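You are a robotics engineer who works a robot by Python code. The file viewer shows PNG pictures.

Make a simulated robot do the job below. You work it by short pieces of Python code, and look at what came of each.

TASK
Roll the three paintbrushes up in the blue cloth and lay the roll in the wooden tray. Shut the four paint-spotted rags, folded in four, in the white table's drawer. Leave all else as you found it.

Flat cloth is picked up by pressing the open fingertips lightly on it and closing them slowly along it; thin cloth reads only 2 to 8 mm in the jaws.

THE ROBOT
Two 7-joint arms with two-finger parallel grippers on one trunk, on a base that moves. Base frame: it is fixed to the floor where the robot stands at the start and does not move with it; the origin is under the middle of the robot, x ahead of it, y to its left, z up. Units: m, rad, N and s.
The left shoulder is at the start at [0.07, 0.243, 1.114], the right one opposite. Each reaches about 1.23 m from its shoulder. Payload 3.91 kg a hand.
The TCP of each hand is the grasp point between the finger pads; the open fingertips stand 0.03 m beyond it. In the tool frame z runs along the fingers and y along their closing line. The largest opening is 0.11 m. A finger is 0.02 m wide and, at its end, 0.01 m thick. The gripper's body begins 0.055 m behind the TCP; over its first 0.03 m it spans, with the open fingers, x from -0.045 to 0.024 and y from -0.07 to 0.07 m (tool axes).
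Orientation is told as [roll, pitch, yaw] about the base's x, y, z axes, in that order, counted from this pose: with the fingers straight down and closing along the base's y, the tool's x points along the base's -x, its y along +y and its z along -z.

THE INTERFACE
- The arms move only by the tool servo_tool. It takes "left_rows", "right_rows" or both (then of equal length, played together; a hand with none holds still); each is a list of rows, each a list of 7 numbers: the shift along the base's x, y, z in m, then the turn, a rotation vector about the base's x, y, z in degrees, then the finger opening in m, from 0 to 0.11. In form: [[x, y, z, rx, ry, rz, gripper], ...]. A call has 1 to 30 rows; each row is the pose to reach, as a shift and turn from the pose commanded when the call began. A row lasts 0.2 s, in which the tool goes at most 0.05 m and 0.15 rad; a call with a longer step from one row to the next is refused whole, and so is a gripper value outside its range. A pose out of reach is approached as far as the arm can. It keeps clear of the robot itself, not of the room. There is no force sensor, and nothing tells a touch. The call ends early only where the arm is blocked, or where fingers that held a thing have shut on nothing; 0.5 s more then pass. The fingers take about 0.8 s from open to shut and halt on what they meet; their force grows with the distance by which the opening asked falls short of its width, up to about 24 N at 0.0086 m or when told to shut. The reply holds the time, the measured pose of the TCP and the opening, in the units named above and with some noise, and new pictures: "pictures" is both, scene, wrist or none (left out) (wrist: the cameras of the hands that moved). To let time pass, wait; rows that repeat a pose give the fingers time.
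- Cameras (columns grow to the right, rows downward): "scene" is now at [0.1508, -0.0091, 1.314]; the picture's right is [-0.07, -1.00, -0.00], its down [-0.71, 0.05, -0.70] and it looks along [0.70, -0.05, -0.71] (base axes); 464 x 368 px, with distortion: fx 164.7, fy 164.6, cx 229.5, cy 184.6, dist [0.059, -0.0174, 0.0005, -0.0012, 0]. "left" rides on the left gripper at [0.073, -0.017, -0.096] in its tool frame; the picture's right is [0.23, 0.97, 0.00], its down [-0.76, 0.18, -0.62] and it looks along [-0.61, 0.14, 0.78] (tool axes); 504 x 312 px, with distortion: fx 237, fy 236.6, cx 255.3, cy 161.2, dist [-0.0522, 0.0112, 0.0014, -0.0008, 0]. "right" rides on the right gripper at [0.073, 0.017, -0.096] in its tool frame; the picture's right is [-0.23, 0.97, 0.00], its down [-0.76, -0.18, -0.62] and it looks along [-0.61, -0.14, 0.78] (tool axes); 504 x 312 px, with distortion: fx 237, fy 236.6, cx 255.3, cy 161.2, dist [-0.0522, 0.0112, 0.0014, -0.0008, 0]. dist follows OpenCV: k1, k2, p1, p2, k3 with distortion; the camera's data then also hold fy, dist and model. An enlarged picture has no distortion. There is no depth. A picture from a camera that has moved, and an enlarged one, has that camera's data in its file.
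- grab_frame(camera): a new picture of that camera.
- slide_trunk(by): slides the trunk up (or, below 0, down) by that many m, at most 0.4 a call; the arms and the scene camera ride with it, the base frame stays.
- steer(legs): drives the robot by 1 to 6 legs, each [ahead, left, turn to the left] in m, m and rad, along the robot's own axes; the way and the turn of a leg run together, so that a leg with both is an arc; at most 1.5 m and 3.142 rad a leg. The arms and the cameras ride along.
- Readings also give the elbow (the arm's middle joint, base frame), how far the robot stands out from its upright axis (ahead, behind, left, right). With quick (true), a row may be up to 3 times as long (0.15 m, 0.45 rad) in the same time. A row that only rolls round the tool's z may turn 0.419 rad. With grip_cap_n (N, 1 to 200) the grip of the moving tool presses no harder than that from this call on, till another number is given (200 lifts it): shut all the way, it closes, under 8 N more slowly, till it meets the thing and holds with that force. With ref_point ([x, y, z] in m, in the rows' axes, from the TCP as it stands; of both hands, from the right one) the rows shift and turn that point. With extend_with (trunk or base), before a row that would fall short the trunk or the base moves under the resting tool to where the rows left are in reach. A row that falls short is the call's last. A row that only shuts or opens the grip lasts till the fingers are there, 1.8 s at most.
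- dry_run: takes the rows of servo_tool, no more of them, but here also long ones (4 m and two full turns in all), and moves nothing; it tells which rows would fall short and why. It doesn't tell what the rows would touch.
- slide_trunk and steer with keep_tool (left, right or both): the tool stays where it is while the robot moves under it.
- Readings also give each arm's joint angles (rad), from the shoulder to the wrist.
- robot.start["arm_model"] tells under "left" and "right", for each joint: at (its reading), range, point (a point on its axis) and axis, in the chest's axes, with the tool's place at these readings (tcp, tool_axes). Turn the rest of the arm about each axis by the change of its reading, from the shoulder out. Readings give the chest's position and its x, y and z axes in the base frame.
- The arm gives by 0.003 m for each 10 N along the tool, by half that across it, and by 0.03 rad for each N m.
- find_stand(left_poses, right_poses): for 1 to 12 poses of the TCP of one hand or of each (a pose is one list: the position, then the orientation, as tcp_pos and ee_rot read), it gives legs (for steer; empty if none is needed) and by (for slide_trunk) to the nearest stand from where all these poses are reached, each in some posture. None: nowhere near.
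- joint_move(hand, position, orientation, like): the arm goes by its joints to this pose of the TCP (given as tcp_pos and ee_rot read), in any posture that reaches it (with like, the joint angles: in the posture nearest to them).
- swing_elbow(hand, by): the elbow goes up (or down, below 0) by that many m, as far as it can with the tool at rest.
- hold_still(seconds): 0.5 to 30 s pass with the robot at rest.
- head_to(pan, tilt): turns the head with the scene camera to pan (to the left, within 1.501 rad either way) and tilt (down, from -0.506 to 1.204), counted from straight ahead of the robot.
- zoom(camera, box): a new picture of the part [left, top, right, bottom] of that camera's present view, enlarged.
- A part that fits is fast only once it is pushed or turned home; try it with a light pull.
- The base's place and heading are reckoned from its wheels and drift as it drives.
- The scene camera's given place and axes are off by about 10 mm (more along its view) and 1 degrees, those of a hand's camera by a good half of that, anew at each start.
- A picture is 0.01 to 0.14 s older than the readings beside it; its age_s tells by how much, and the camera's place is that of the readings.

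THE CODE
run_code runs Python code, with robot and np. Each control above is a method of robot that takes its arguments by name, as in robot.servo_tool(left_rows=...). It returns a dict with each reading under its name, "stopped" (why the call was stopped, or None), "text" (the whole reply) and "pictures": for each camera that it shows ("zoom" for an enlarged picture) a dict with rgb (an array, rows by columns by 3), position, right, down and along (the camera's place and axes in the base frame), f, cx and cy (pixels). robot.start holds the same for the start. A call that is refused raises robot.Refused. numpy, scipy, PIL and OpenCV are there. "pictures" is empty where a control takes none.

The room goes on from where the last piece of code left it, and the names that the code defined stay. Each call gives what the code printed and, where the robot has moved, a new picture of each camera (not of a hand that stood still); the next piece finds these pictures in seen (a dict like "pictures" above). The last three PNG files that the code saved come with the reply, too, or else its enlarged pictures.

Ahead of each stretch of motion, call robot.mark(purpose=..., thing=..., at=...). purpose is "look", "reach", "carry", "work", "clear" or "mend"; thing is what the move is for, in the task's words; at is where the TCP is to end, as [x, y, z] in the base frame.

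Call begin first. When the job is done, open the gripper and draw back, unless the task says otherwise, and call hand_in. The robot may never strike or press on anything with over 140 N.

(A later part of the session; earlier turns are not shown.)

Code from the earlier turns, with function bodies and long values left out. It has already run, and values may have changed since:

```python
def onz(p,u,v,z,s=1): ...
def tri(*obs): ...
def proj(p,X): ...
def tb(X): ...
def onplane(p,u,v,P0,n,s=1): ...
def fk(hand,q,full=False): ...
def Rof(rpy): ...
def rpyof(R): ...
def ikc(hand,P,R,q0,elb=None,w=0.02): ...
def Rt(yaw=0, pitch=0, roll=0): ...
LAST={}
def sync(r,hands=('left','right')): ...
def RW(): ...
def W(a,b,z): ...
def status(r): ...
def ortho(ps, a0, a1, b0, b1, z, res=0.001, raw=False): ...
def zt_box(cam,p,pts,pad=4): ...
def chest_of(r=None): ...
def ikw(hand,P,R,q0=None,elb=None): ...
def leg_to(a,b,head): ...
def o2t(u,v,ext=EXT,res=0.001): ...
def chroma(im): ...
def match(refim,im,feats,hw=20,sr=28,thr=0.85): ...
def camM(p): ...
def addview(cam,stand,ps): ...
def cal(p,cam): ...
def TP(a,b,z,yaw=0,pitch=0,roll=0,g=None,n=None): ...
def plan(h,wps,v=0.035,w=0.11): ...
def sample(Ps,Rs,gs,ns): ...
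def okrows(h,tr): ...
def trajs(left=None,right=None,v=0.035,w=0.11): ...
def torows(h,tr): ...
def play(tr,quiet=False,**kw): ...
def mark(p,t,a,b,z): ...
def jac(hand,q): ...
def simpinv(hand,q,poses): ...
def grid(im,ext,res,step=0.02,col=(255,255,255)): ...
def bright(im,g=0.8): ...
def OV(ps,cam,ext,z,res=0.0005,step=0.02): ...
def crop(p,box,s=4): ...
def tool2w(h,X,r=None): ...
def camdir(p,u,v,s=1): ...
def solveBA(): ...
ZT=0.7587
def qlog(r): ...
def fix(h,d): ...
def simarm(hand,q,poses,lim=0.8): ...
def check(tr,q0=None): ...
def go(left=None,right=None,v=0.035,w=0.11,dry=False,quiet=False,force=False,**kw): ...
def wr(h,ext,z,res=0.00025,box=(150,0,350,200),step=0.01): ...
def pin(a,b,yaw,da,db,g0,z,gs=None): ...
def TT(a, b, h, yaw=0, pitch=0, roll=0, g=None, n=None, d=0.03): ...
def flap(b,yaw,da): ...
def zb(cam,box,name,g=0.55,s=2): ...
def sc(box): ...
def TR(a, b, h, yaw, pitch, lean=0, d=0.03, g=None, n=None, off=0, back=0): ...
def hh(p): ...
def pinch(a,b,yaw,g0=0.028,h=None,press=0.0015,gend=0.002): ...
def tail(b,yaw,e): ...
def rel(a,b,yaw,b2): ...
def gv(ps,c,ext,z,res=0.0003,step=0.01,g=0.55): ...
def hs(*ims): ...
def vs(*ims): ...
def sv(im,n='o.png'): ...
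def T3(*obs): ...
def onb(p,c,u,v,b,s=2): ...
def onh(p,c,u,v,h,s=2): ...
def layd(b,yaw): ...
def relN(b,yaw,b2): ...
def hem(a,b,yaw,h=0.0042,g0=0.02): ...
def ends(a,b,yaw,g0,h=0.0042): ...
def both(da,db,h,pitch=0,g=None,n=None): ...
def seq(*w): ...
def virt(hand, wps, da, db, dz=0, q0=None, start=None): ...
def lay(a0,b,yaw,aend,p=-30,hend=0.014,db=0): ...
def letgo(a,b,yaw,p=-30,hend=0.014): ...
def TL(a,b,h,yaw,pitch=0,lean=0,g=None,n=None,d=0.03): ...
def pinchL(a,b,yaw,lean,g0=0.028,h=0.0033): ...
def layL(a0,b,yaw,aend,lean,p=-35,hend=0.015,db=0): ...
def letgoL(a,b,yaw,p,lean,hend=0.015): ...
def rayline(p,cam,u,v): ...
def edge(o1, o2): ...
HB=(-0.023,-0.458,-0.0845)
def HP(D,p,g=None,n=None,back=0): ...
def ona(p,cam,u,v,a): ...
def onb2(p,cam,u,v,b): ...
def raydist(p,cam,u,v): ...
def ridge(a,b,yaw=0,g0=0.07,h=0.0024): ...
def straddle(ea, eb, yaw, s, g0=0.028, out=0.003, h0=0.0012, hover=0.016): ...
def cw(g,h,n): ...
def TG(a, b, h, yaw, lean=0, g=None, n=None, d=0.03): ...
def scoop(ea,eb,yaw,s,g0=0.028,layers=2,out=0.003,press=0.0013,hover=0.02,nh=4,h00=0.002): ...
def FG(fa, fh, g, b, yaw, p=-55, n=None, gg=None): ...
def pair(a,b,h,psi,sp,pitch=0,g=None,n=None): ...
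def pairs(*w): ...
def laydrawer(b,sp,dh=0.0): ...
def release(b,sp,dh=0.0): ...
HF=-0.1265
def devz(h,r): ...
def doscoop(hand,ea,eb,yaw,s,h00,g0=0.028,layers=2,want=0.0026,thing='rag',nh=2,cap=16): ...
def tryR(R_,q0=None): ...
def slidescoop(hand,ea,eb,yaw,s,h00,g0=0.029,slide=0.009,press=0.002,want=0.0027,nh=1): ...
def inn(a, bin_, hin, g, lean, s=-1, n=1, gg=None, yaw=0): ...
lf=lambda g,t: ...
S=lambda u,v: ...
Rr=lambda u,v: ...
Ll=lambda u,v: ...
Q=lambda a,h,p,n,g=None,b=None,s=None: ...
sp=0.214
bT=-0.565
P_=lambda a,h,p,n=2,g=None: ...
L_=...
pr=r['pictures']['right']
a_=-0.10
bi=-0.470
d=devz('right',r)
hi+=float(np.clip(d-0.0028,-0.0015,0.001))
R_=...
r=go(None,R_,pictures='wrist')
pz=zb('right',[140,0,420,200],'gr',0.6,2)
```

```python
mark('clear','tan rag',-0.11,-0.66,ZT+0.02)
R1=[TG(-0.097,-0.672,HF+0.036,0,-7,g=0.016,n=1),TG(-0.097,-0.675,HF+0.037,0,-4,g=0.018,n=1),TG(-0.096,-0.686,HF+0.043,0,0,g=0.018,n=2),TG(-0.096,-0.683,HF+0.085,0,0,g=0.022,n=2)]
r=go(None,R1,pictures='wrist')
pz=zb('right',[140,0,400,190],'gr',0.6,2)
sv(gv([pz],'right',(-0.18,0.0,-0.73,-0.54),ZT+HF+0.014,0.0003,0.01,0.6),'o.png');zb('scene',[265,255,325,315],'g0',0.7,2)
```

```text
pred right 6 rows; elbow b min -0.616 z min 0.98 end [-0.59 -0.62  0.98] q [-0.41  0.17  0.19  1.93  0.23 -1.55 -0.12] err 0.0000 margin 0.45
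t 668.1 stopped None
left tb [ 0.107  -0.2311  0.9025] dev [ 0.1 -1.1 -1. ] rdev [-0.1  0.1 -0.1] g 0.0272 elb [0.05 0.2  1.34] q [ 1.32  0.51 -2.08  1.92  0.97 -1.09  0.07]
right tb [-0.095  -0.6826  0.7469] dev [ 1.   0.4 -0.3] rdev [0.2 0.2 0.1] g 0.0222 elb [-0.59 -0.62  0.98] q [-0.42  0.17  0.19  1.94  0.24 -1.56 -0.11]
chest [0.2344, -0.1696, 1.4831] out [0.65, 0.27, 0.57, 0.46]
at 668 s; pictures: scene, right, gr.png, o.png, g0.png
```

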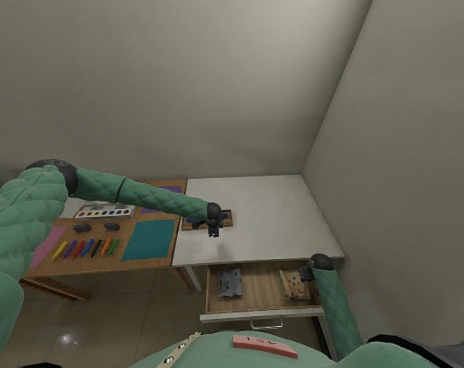

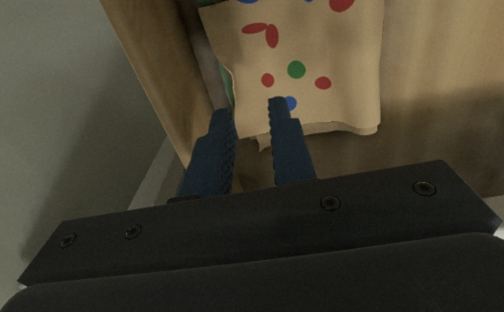

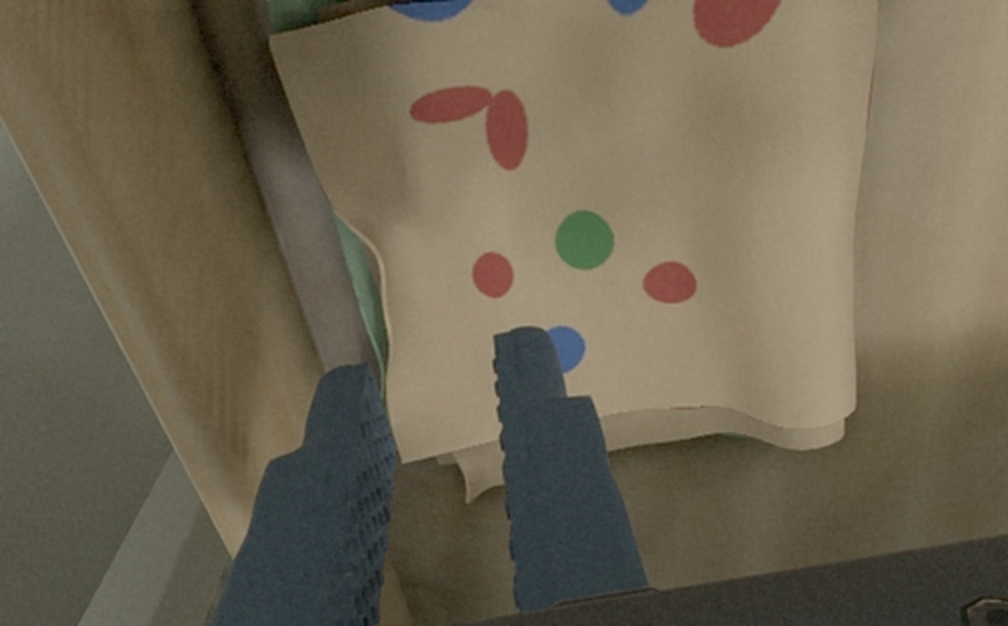

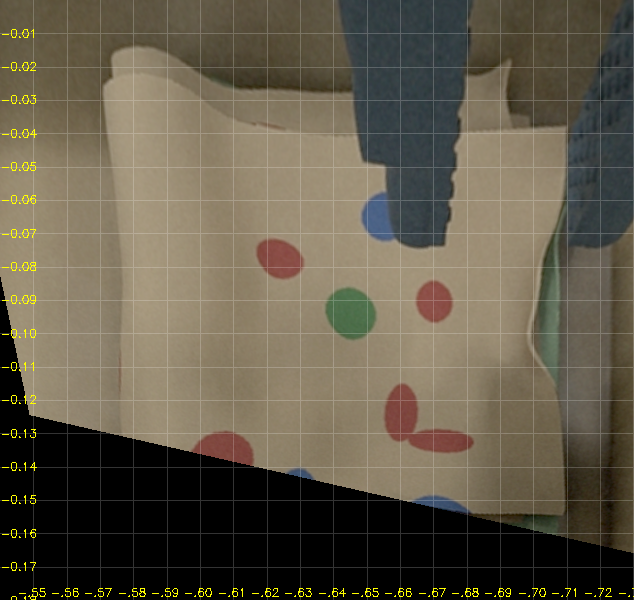

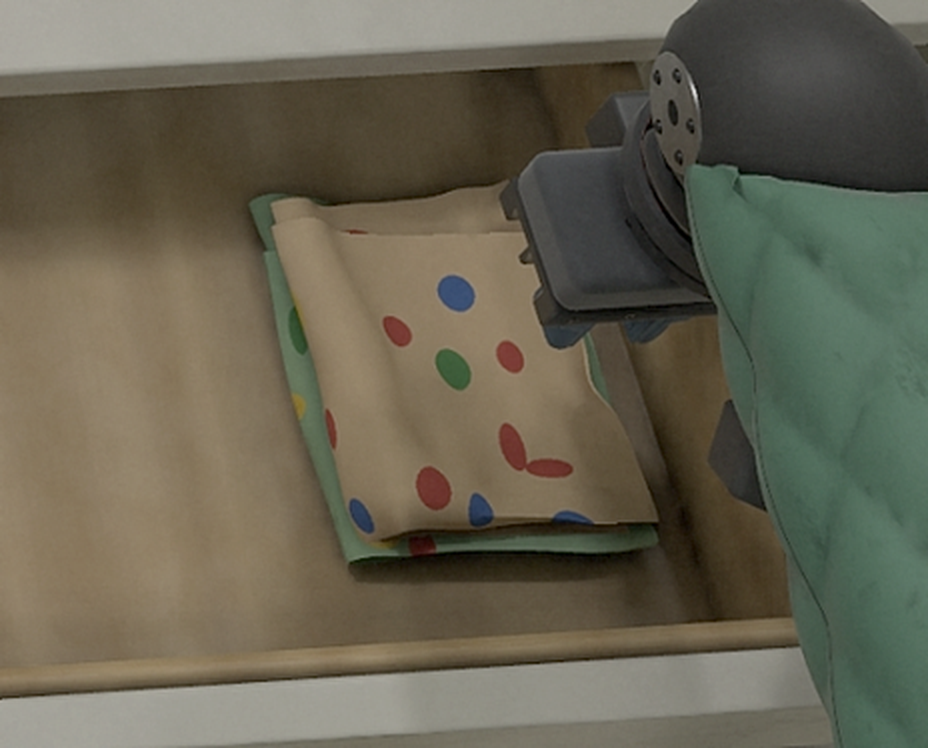

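```python
p=zb('scene',[240,305,295,345],'h0',0.7,2)
sv(gv([p],'scene',(-0.30,-0.20,-0.55,-0.37),ZT+HB[2],0.0003,0.01,0.7),'o.png');print(HB)
D0=0.237
RA=[TT(-0.11,-0.66,-0.005,8,-2,g=0.03,n=2),TT(-0.19,-0.55,0.0,50,-8,g=0.032,n=6),HP(D0,-12,g=0.032,back=0.055,n=6),HP(D0,-12,g=0.032,back=0.0,n=3)]
RB=[HP(0.205,-14,n=2),HP(0.14,-26,n=3),HP(0.07,-42,n=3),HP(0.012,-54,n=3),HP(0.0,-55,n=2)]
tr=trajs(None,RA+RB);check(tr)
o=simarm('right',LAST['right_joint angles'],tr['right']);print(np.array([x[1][1] for x in o]).round(2),np.array([x[4] for x in o]).round(2))
```

```text
(-0.023, -0.458, -0.0845)
 pred right 30 rows; elbow b min -0.757 z min 0.99 end [-0.62 -0.62  1.  ] q [-0.47  0.21 -0.32  1.74 -0.76 -0.42 -0.6 ] err 0.0000 margin 0.31
[-0.63 -0.63 -0.64 -0.65 -0.67 -0.68 -0.69 -0.7  -0.71 -0.72 -0.73 -0.73 -0.74 -0.76 -0.75 -0.75 -0.74 -0.74 -0.74 -0.73 -0.73 -0.72 -0.71 -0.7
 -0.68 -0.67 -0.65 -0.63 -0.62 -0.62] [0.44 0.44 0.44 0.41 0.39 0.36 0.34 0.32 0.31 0.31 0.32 0.33 0.35 0.37 0.42 0.47 0.5  0.51 0.52 0.53 0.55 0.56 0.59 0.62 0.64 0.65 0.66 0.62 0.62
 0.61]
at 668 s; pictures: h0.png, o.png
```

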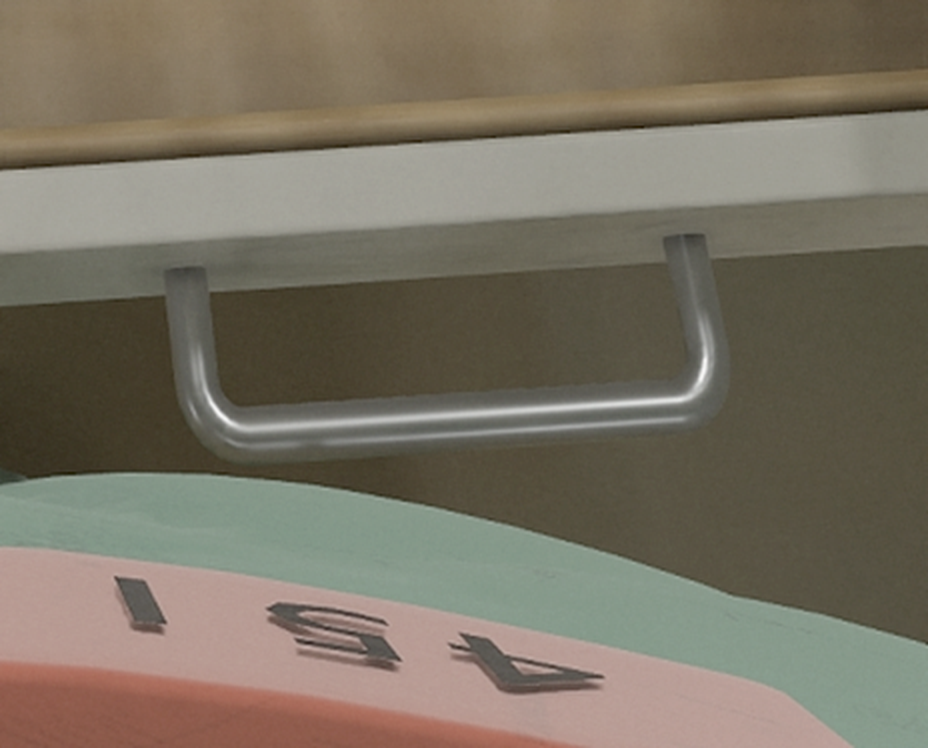

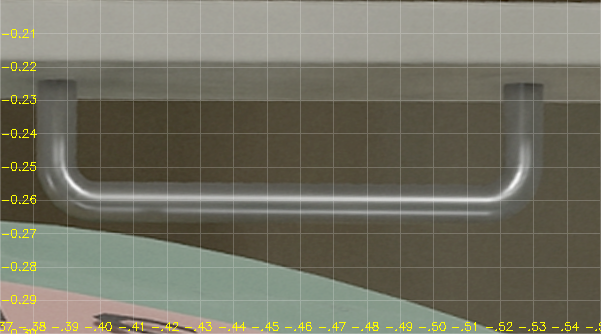

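```python
mark('reach','drawer',HB[0]-D0,HB[1],ZT+HB[2]+0.017)
RA=[TT(-0.11,-0.66,-0.005,8,-2,g=0.03,n=2),TT(-0.195,-0.55,0.005,50,-8,g=0.032,n=6),HP(D0,-12,g=0.032,back=0.088,n=6),HP(D0,-12,g=0.032,back=0.045,n=2),HP(D0,-12,g=0.032,back=0.0,n=3)]
r=go(None,RA,pictures='wrist')
zb('scene',[205,255,275,315],'d1',0.7,2);zb('scene',[262,255,332,315],'d2',0.7,2)
```

```text
pred right 19 rows; elbow b min -0.764 z min 0.99 end [-0.67 -0.74  1.06] q [-0.62  0.46 -0.51  2.01 -0.11 -1.1  -0.85] err 0.0000 margin 0.28
t 672.4 stopped None
left tb [ 0.1073 -0.2312  0.9028] dev [ 0.5 -1.2 -0.7] rdev [-0.1  0.1 -0.1] g 0.0272 elb [0.05 0.2  1.34] q [ 1.32  0.51 -2.08  1.92  0.98 -1.08  0.06]
right tb [-0.2627 -0.4574  0.6907] dev [ 0.9  0.6 -0.1] rdev [ 0.1  0.2 -0.2] g 0.0302 elb [-0.67 -0.74  1.06] q [-0.62  0.46 -0.51  2.02 -0.11 -1.1  -0.85]
chest [0.2332, -0.1702, 1.483] out [0.65, 0.28, 0.57, 0.56]
at 672 s; pictures: scene, right, d1.png, d2.png
```

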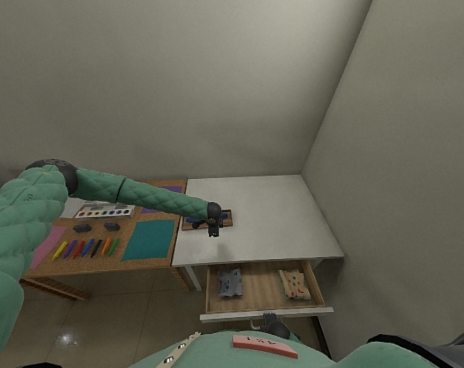

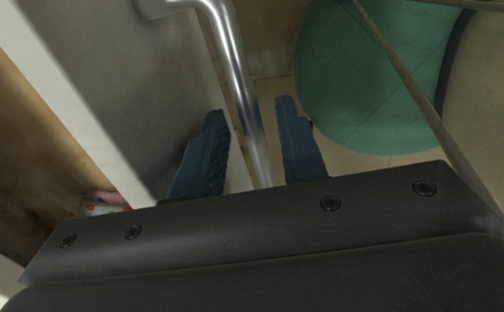

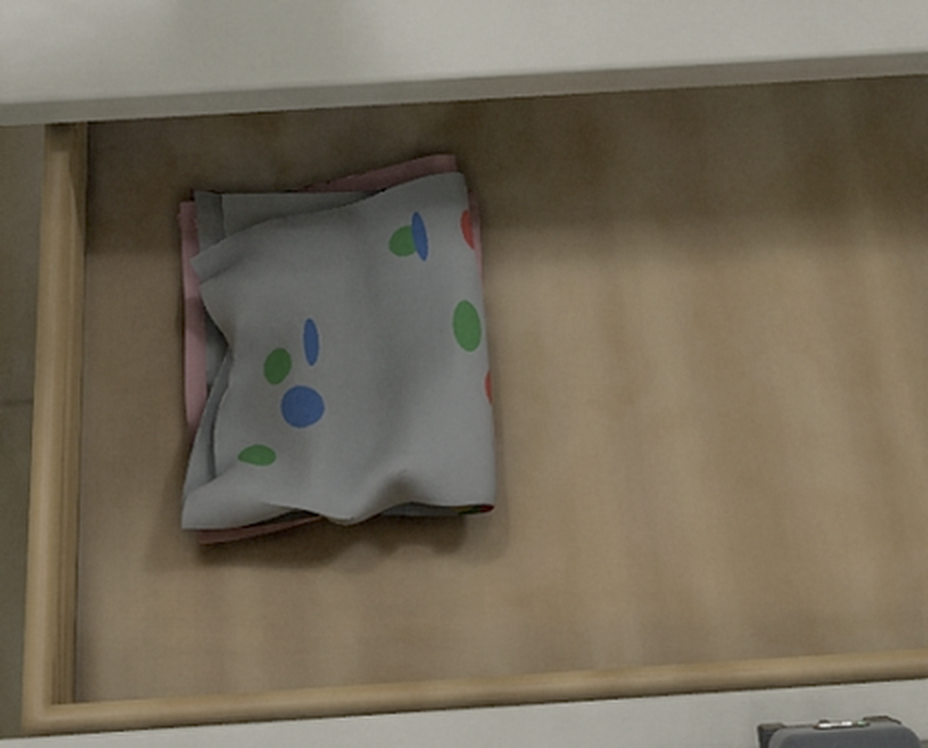

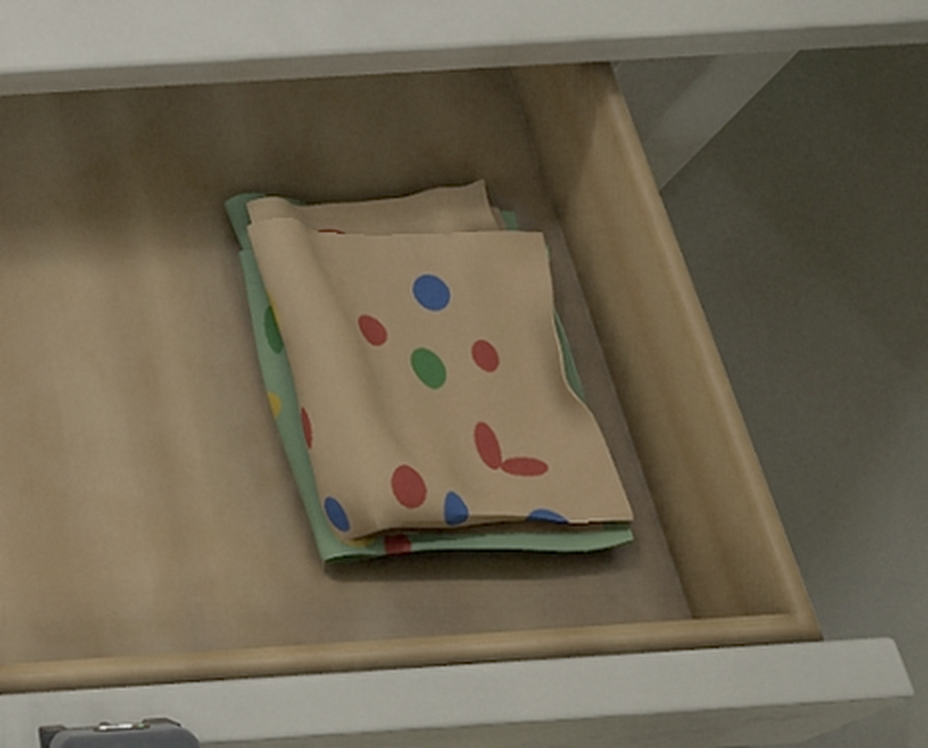

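```python
mark('work','drawer',HB[0]-0.012,HB[1],ZT+HB[2]+0.008)
r=go(None,[HP(D0,-12,g=0.0,n=1),HP(D0,-12,n=1)],quiet=True,grip_cap_n=16);print(r['right_grip_width'])
RB=[HP(0.228,-12.5,n=2),HP(0.205,-14,n=2),HP(0.14,-26,n=4),HP(0.07,-42,n=4),HP(0.02,-52,n=3),HP(0.004,-55,n=2),HP(0.0,-55,n=1)]
r=go(None,RB,pictures='wrist')
zb('scene',[190,225,340,310],'d1',0.7,2)
```

```text
pred right 2 rows; elbow b min -0.743 z min 1.06 end [-0.67 -0.74  1.06] q [-0.62  0.46 -0.51  2.01 -0.11 -1.1  -0.85] err 0.0000 margin 0.50
0.012
 pred right 18 rows; elbow b min -0.743 z min 0.99 end [-0.62 -0.62  0.99] q [-0.47  0.21 -0.32  1.74 -0.76 -0.42 -0.6 ] err 0.0000 margin 0.50
t 678.1 stopped None
left tb [ 0.1075 -0.231   0.9027] dev [ 0.7 -1.  -0.8] rdev [-0.2  0.1 -0.1] g 0.0272 elb [0.05 0.2  1.34] q [ 1.32  0.51 -2.08  1.92  0.98 -1.09  0.07]
right tb [-0.0376 -0.4586  0.6832] dev [-0.7 -0.6 -0.8] rdev [-0.   0.4  0. ] g 0.012 elb [-0.62 -0.63  1.  ] q [-0.48  0.22 -0.32  1.75 -0.76 -0.43 -0.6 ]
chest [0.2338, -0.1694, 1.4827] out [0.65, 0.27, 0.57, 0.43]
at 678 s; pictures: scene, right, d1.png
```

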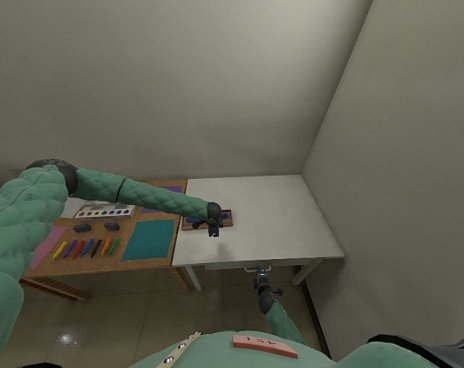

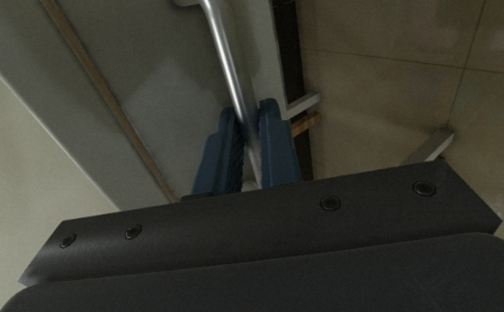

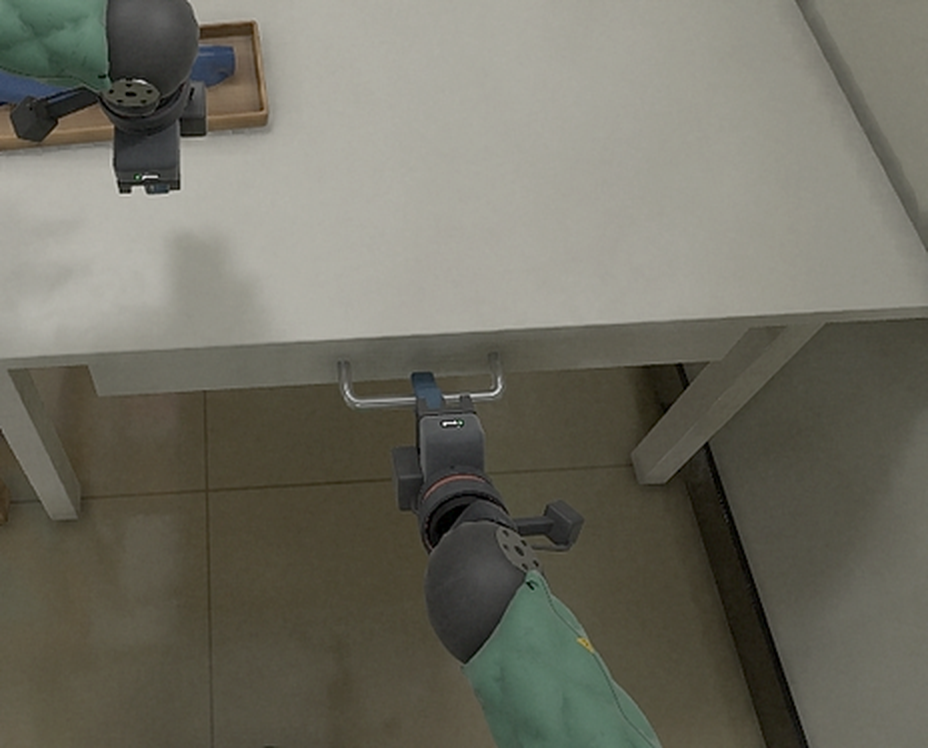

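```python
p=zb('scene',[238,252,282,284],'h0',0.7,1)
sv(gv([p],'scene',(-0.06,0.04,-0.55,-0.37),ZT+HB[2],0.0003,0.01,0.7),'o.png')
r=go(None,[HP(-0.0025,-55,n=2)])
```

```text
pred right 2 rows; elbow b min -0.623 z min 0.99 end [-0.62 -0.62  0.99] q [-0.47  0.22 -0.32  1.74 -0.76 -0.43 -0.59] err 0.0000 margin 0.62
t 678.7 stopped None
left tb [ 0.1074 -0.2308  0.9029] dev [ 0.5 -0.8 -0.6] rdev [-0.2 -0.  -0.1] g 0.0272 elb [0.05 0.2  1.34] q [ 1.32  0.51 -2.08  1.92  0.98 -1.09  0.07]
right tb [-0.0359 -0.4585  0.6832] dev [-1.5 -0.5 -0.8] rdev [-0.1  0.4  0. ] g 0.012 elb [-0.62 -0.63  1.  ] q [-0.47  0.22 -0.32  1.75 -0.76 -0.43 -0.6 ]
chest [0.2335, -0.1695, 1.4827] out [0.65, 0.27, 0.57, 0.43]
at 679 s; pictures: scene, h0.png, o.png
```

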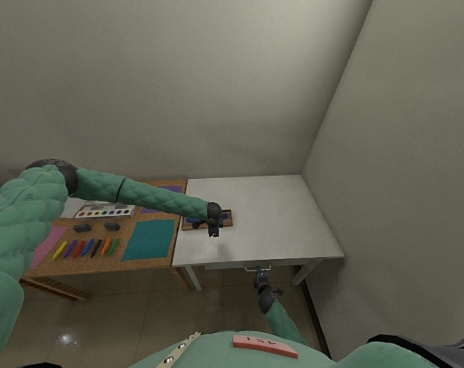

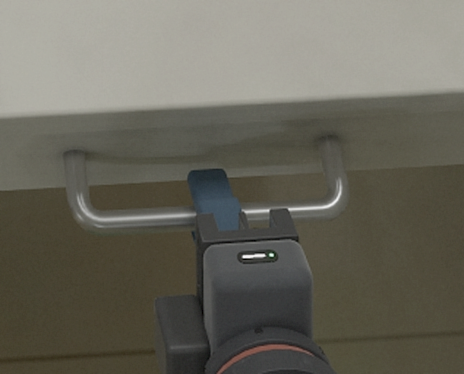

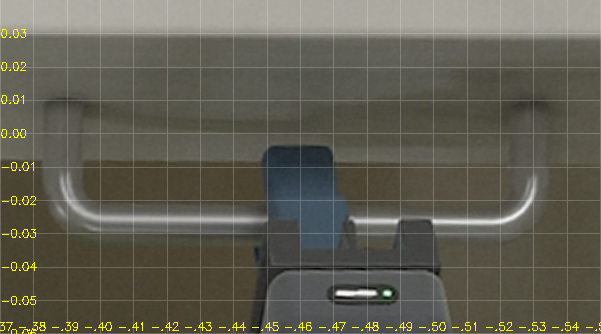

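```python
p1=zb('scene',[238,252,282,284],'h0',0.7,1)
r=go(None,[HP(-0.0065,-55,n=2)])
p2=zb('scene',[238,252,282,284],'h1',0.7,1)
sv(vs(*[gv([q],'scene',(-0.045,0.02,-0.55,-0.37),ZT+HB[2],0.0002,0.005,0.7) for q in (p,p1,p2)]),'o.png')
```

```text
pred right 2 rows; elbow b min -0.624 z min 0.99 end [-0.61 -0.62  0.99] q [-0.46  0.22 -0.33  1.74 -0.75 -0.43 -0.6 ] err 0.0000 margin 0.62
t 679.4 stopped None
left tb [ 0.107  -0.231   0.9031] dev [ 0.1 -1.  -0.4] rdev [-0.2 -0.  -0.2] g 0.0272 elb [0.05 0.2  1.34] q [ 1.32  0.51 -2.08  1.92  0.98 -1.09  0.06]
right tb [-0.0351 -0.4585  0.6831] dev [-4.7 -0.5 -0.9] rdev [-0.1  0.6  0. ] g 0.012 elb [-0.62 -0.63  1.  ] q [-0.47  0.22 -0.33  1.75 -0.75 -0.44 -0.6 ]
chest [0.2325, -0.17, 1.4828] out [0.65, 0.27, 0.57, 0.43]
at 679 s; pictures: scene, h0.png, h1.png, o.png
```

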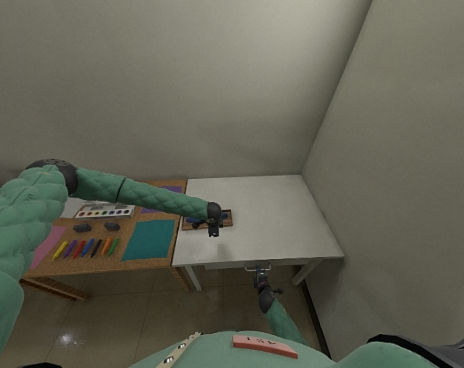

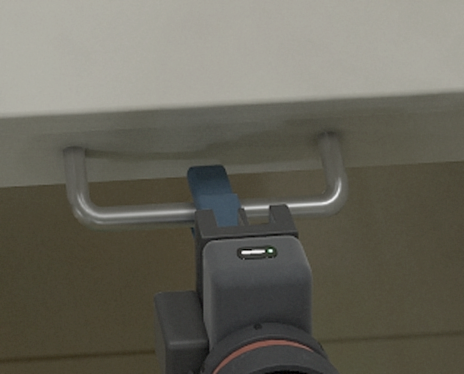

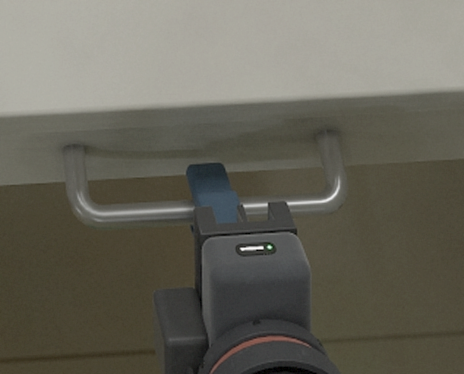

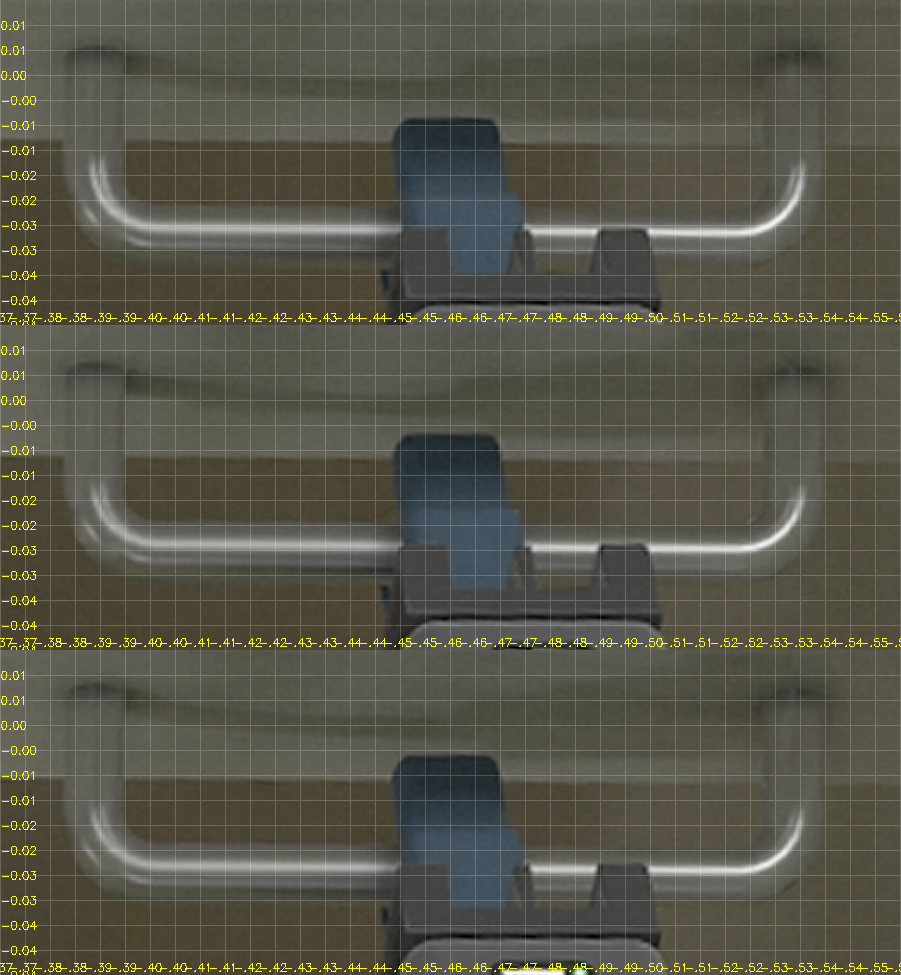

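```python
mark('clear','drawer',-0.15,-0.47,ZT+0.03)
R_=[HP(-0.0015,-55,g=0.02,n=1),HP(-0.001,-55,g=0.032,n=1),HP(-0.001,-55,g=0.032,back=0.045,n=3),TT(-0.125,-0.48,0.005,90,-42,g=0.06,n=4)]
L_=[TT(0.11,-0.23,0.115,-90,-6,n=1),TT(0.10,-0.225,0.118,-90,-7,n=1),TT(0.02,-0.17,0.13,-90,-14,g=0.04,n=3),TT(-0.09,-0.09,0.13,-90,-22,g=0.06,n=4)]
r=go(L_,R_,pictures='both')
zb('scene',[175,190,245,245],'tray',0.7,2);zb('scene',[160,165,350,300],'all',0.8,2);zb('scene',[10,170,190,285],'leftt',0.8,2)
```

```text
pred left 9 rows; elbow b min 0.202 z min 1.31 end [-0.06  0.35  1.31] q [ 1.19  0.82 -2.29  2.37  0.22 -1.31  0.42] err 0.0000 margin 0.15
 pred right 9 rows; elbow b min -0.735 z min 0.99 end [-0.68 -0.74  1.07] q [-0.64  0.44 -0.4   2.12 -0.44 -0.79 -0.74] err 0.0000 margin 0.40
t 682.4 stopped None
left tb [-0.102  -0.0891  0.9158] dev [-0.7  0.9 -0.7] rdev [-0.1 -0.  -0.2] g 0.06 elb [-0.09  0.36  1.3 ] q [ 1.1   0.87 -2.19  2.38  0.2  -1.33  0.34]
right tb [-0.1453 -0.4795  0.7857] dev [-0.3  0.5 -0.3] rdev [-0.2  0.  -0. ] g 0.0596 elb [-0.68 -0.73  1.07] q [-0.65  0.43 -0.4   2.12 -0.46 -0.78 -0.74]
chest [0.23, -0.1695, 1.4824] out [0.48, 0.3, 0.73, 0.54]
at 682 s; pictures: scene, right, left, tray.png, all.png, leftt.png
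```

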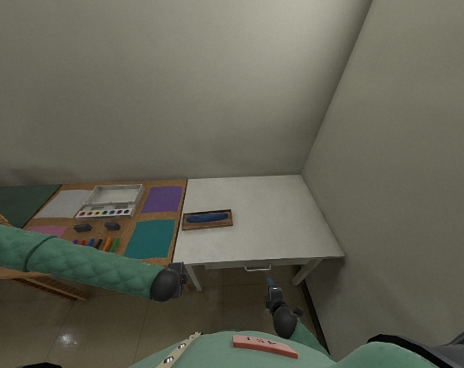

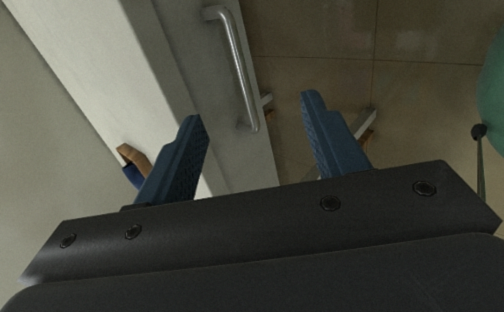

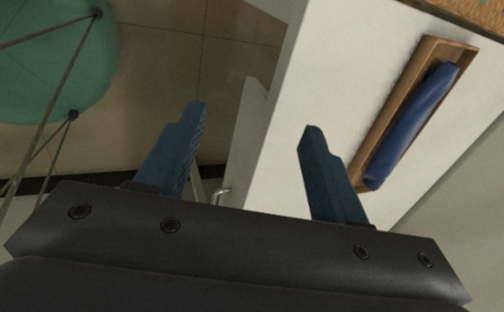

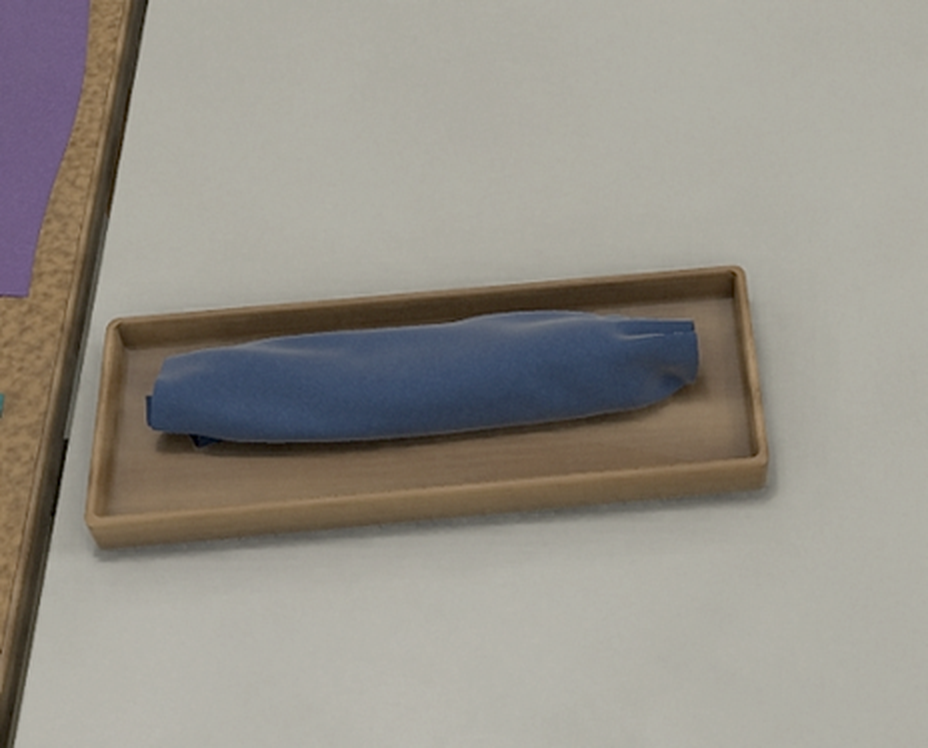

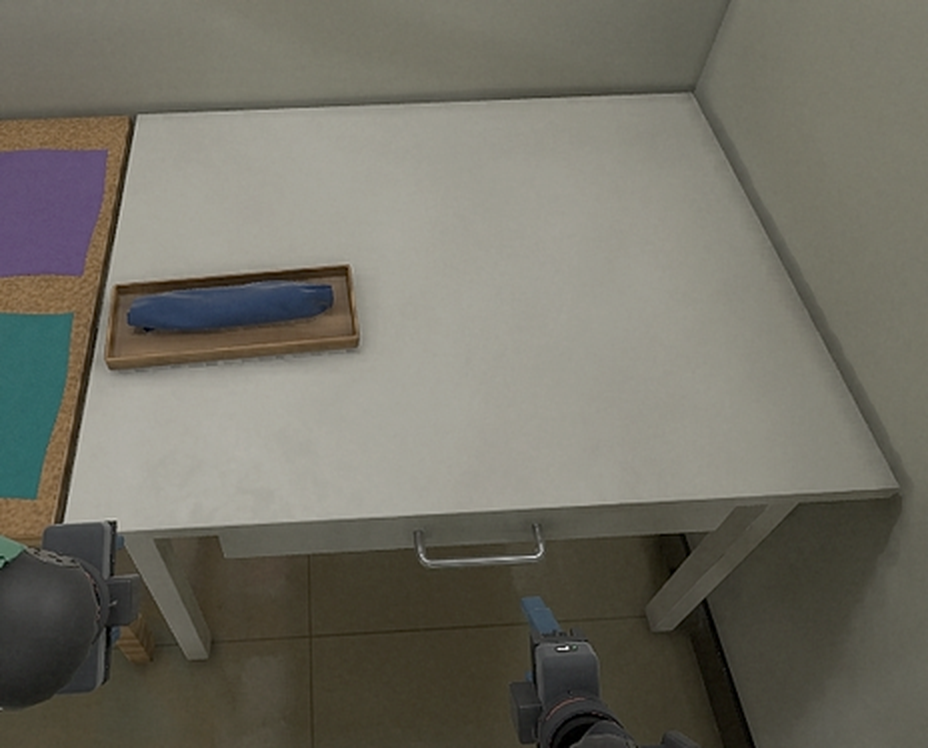

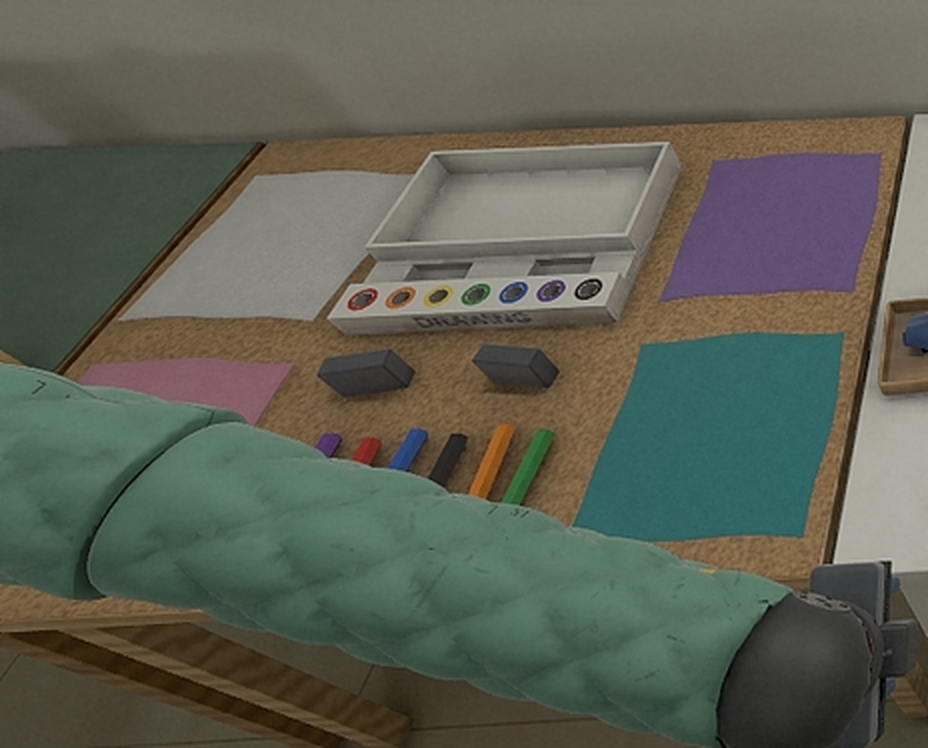

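```python
p3=zb('scene',[238,252,282,284],'h1',0.7,1)
sv(vs(*[gv([q],'scene',(-0.045,0.02,-0.55,-0.37),ZT+HB[2],0.0002,0.005,0.7) for q in (p2,p3)]),'o.png')
```

```text
at 682 s; pictures: h1.png, o.png
```

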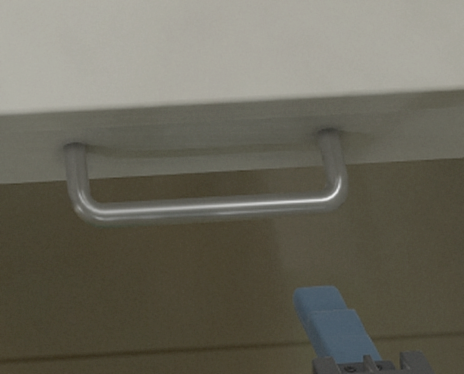

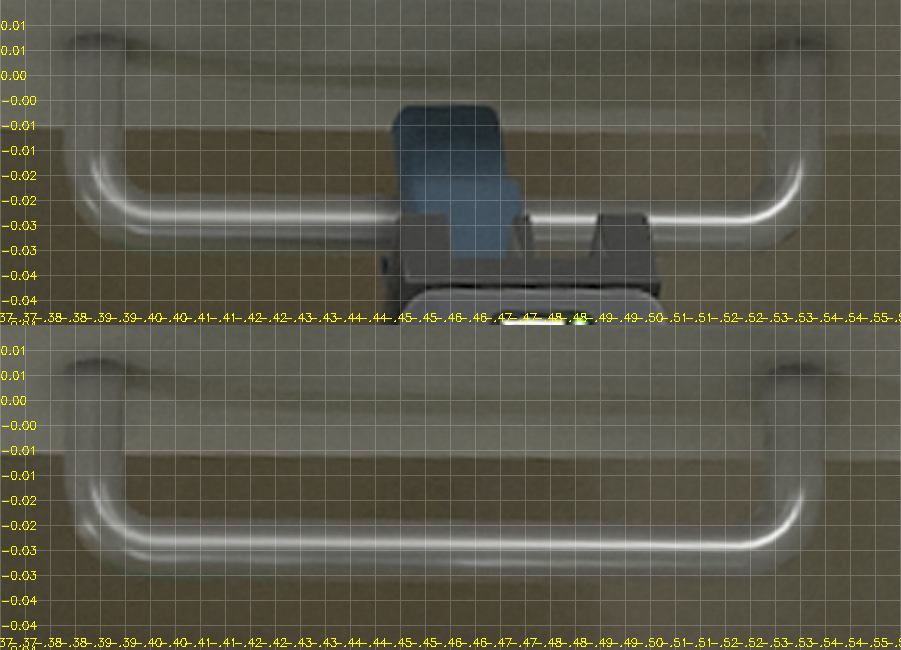

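Request:
hand_in()

```text
Handed in.
```

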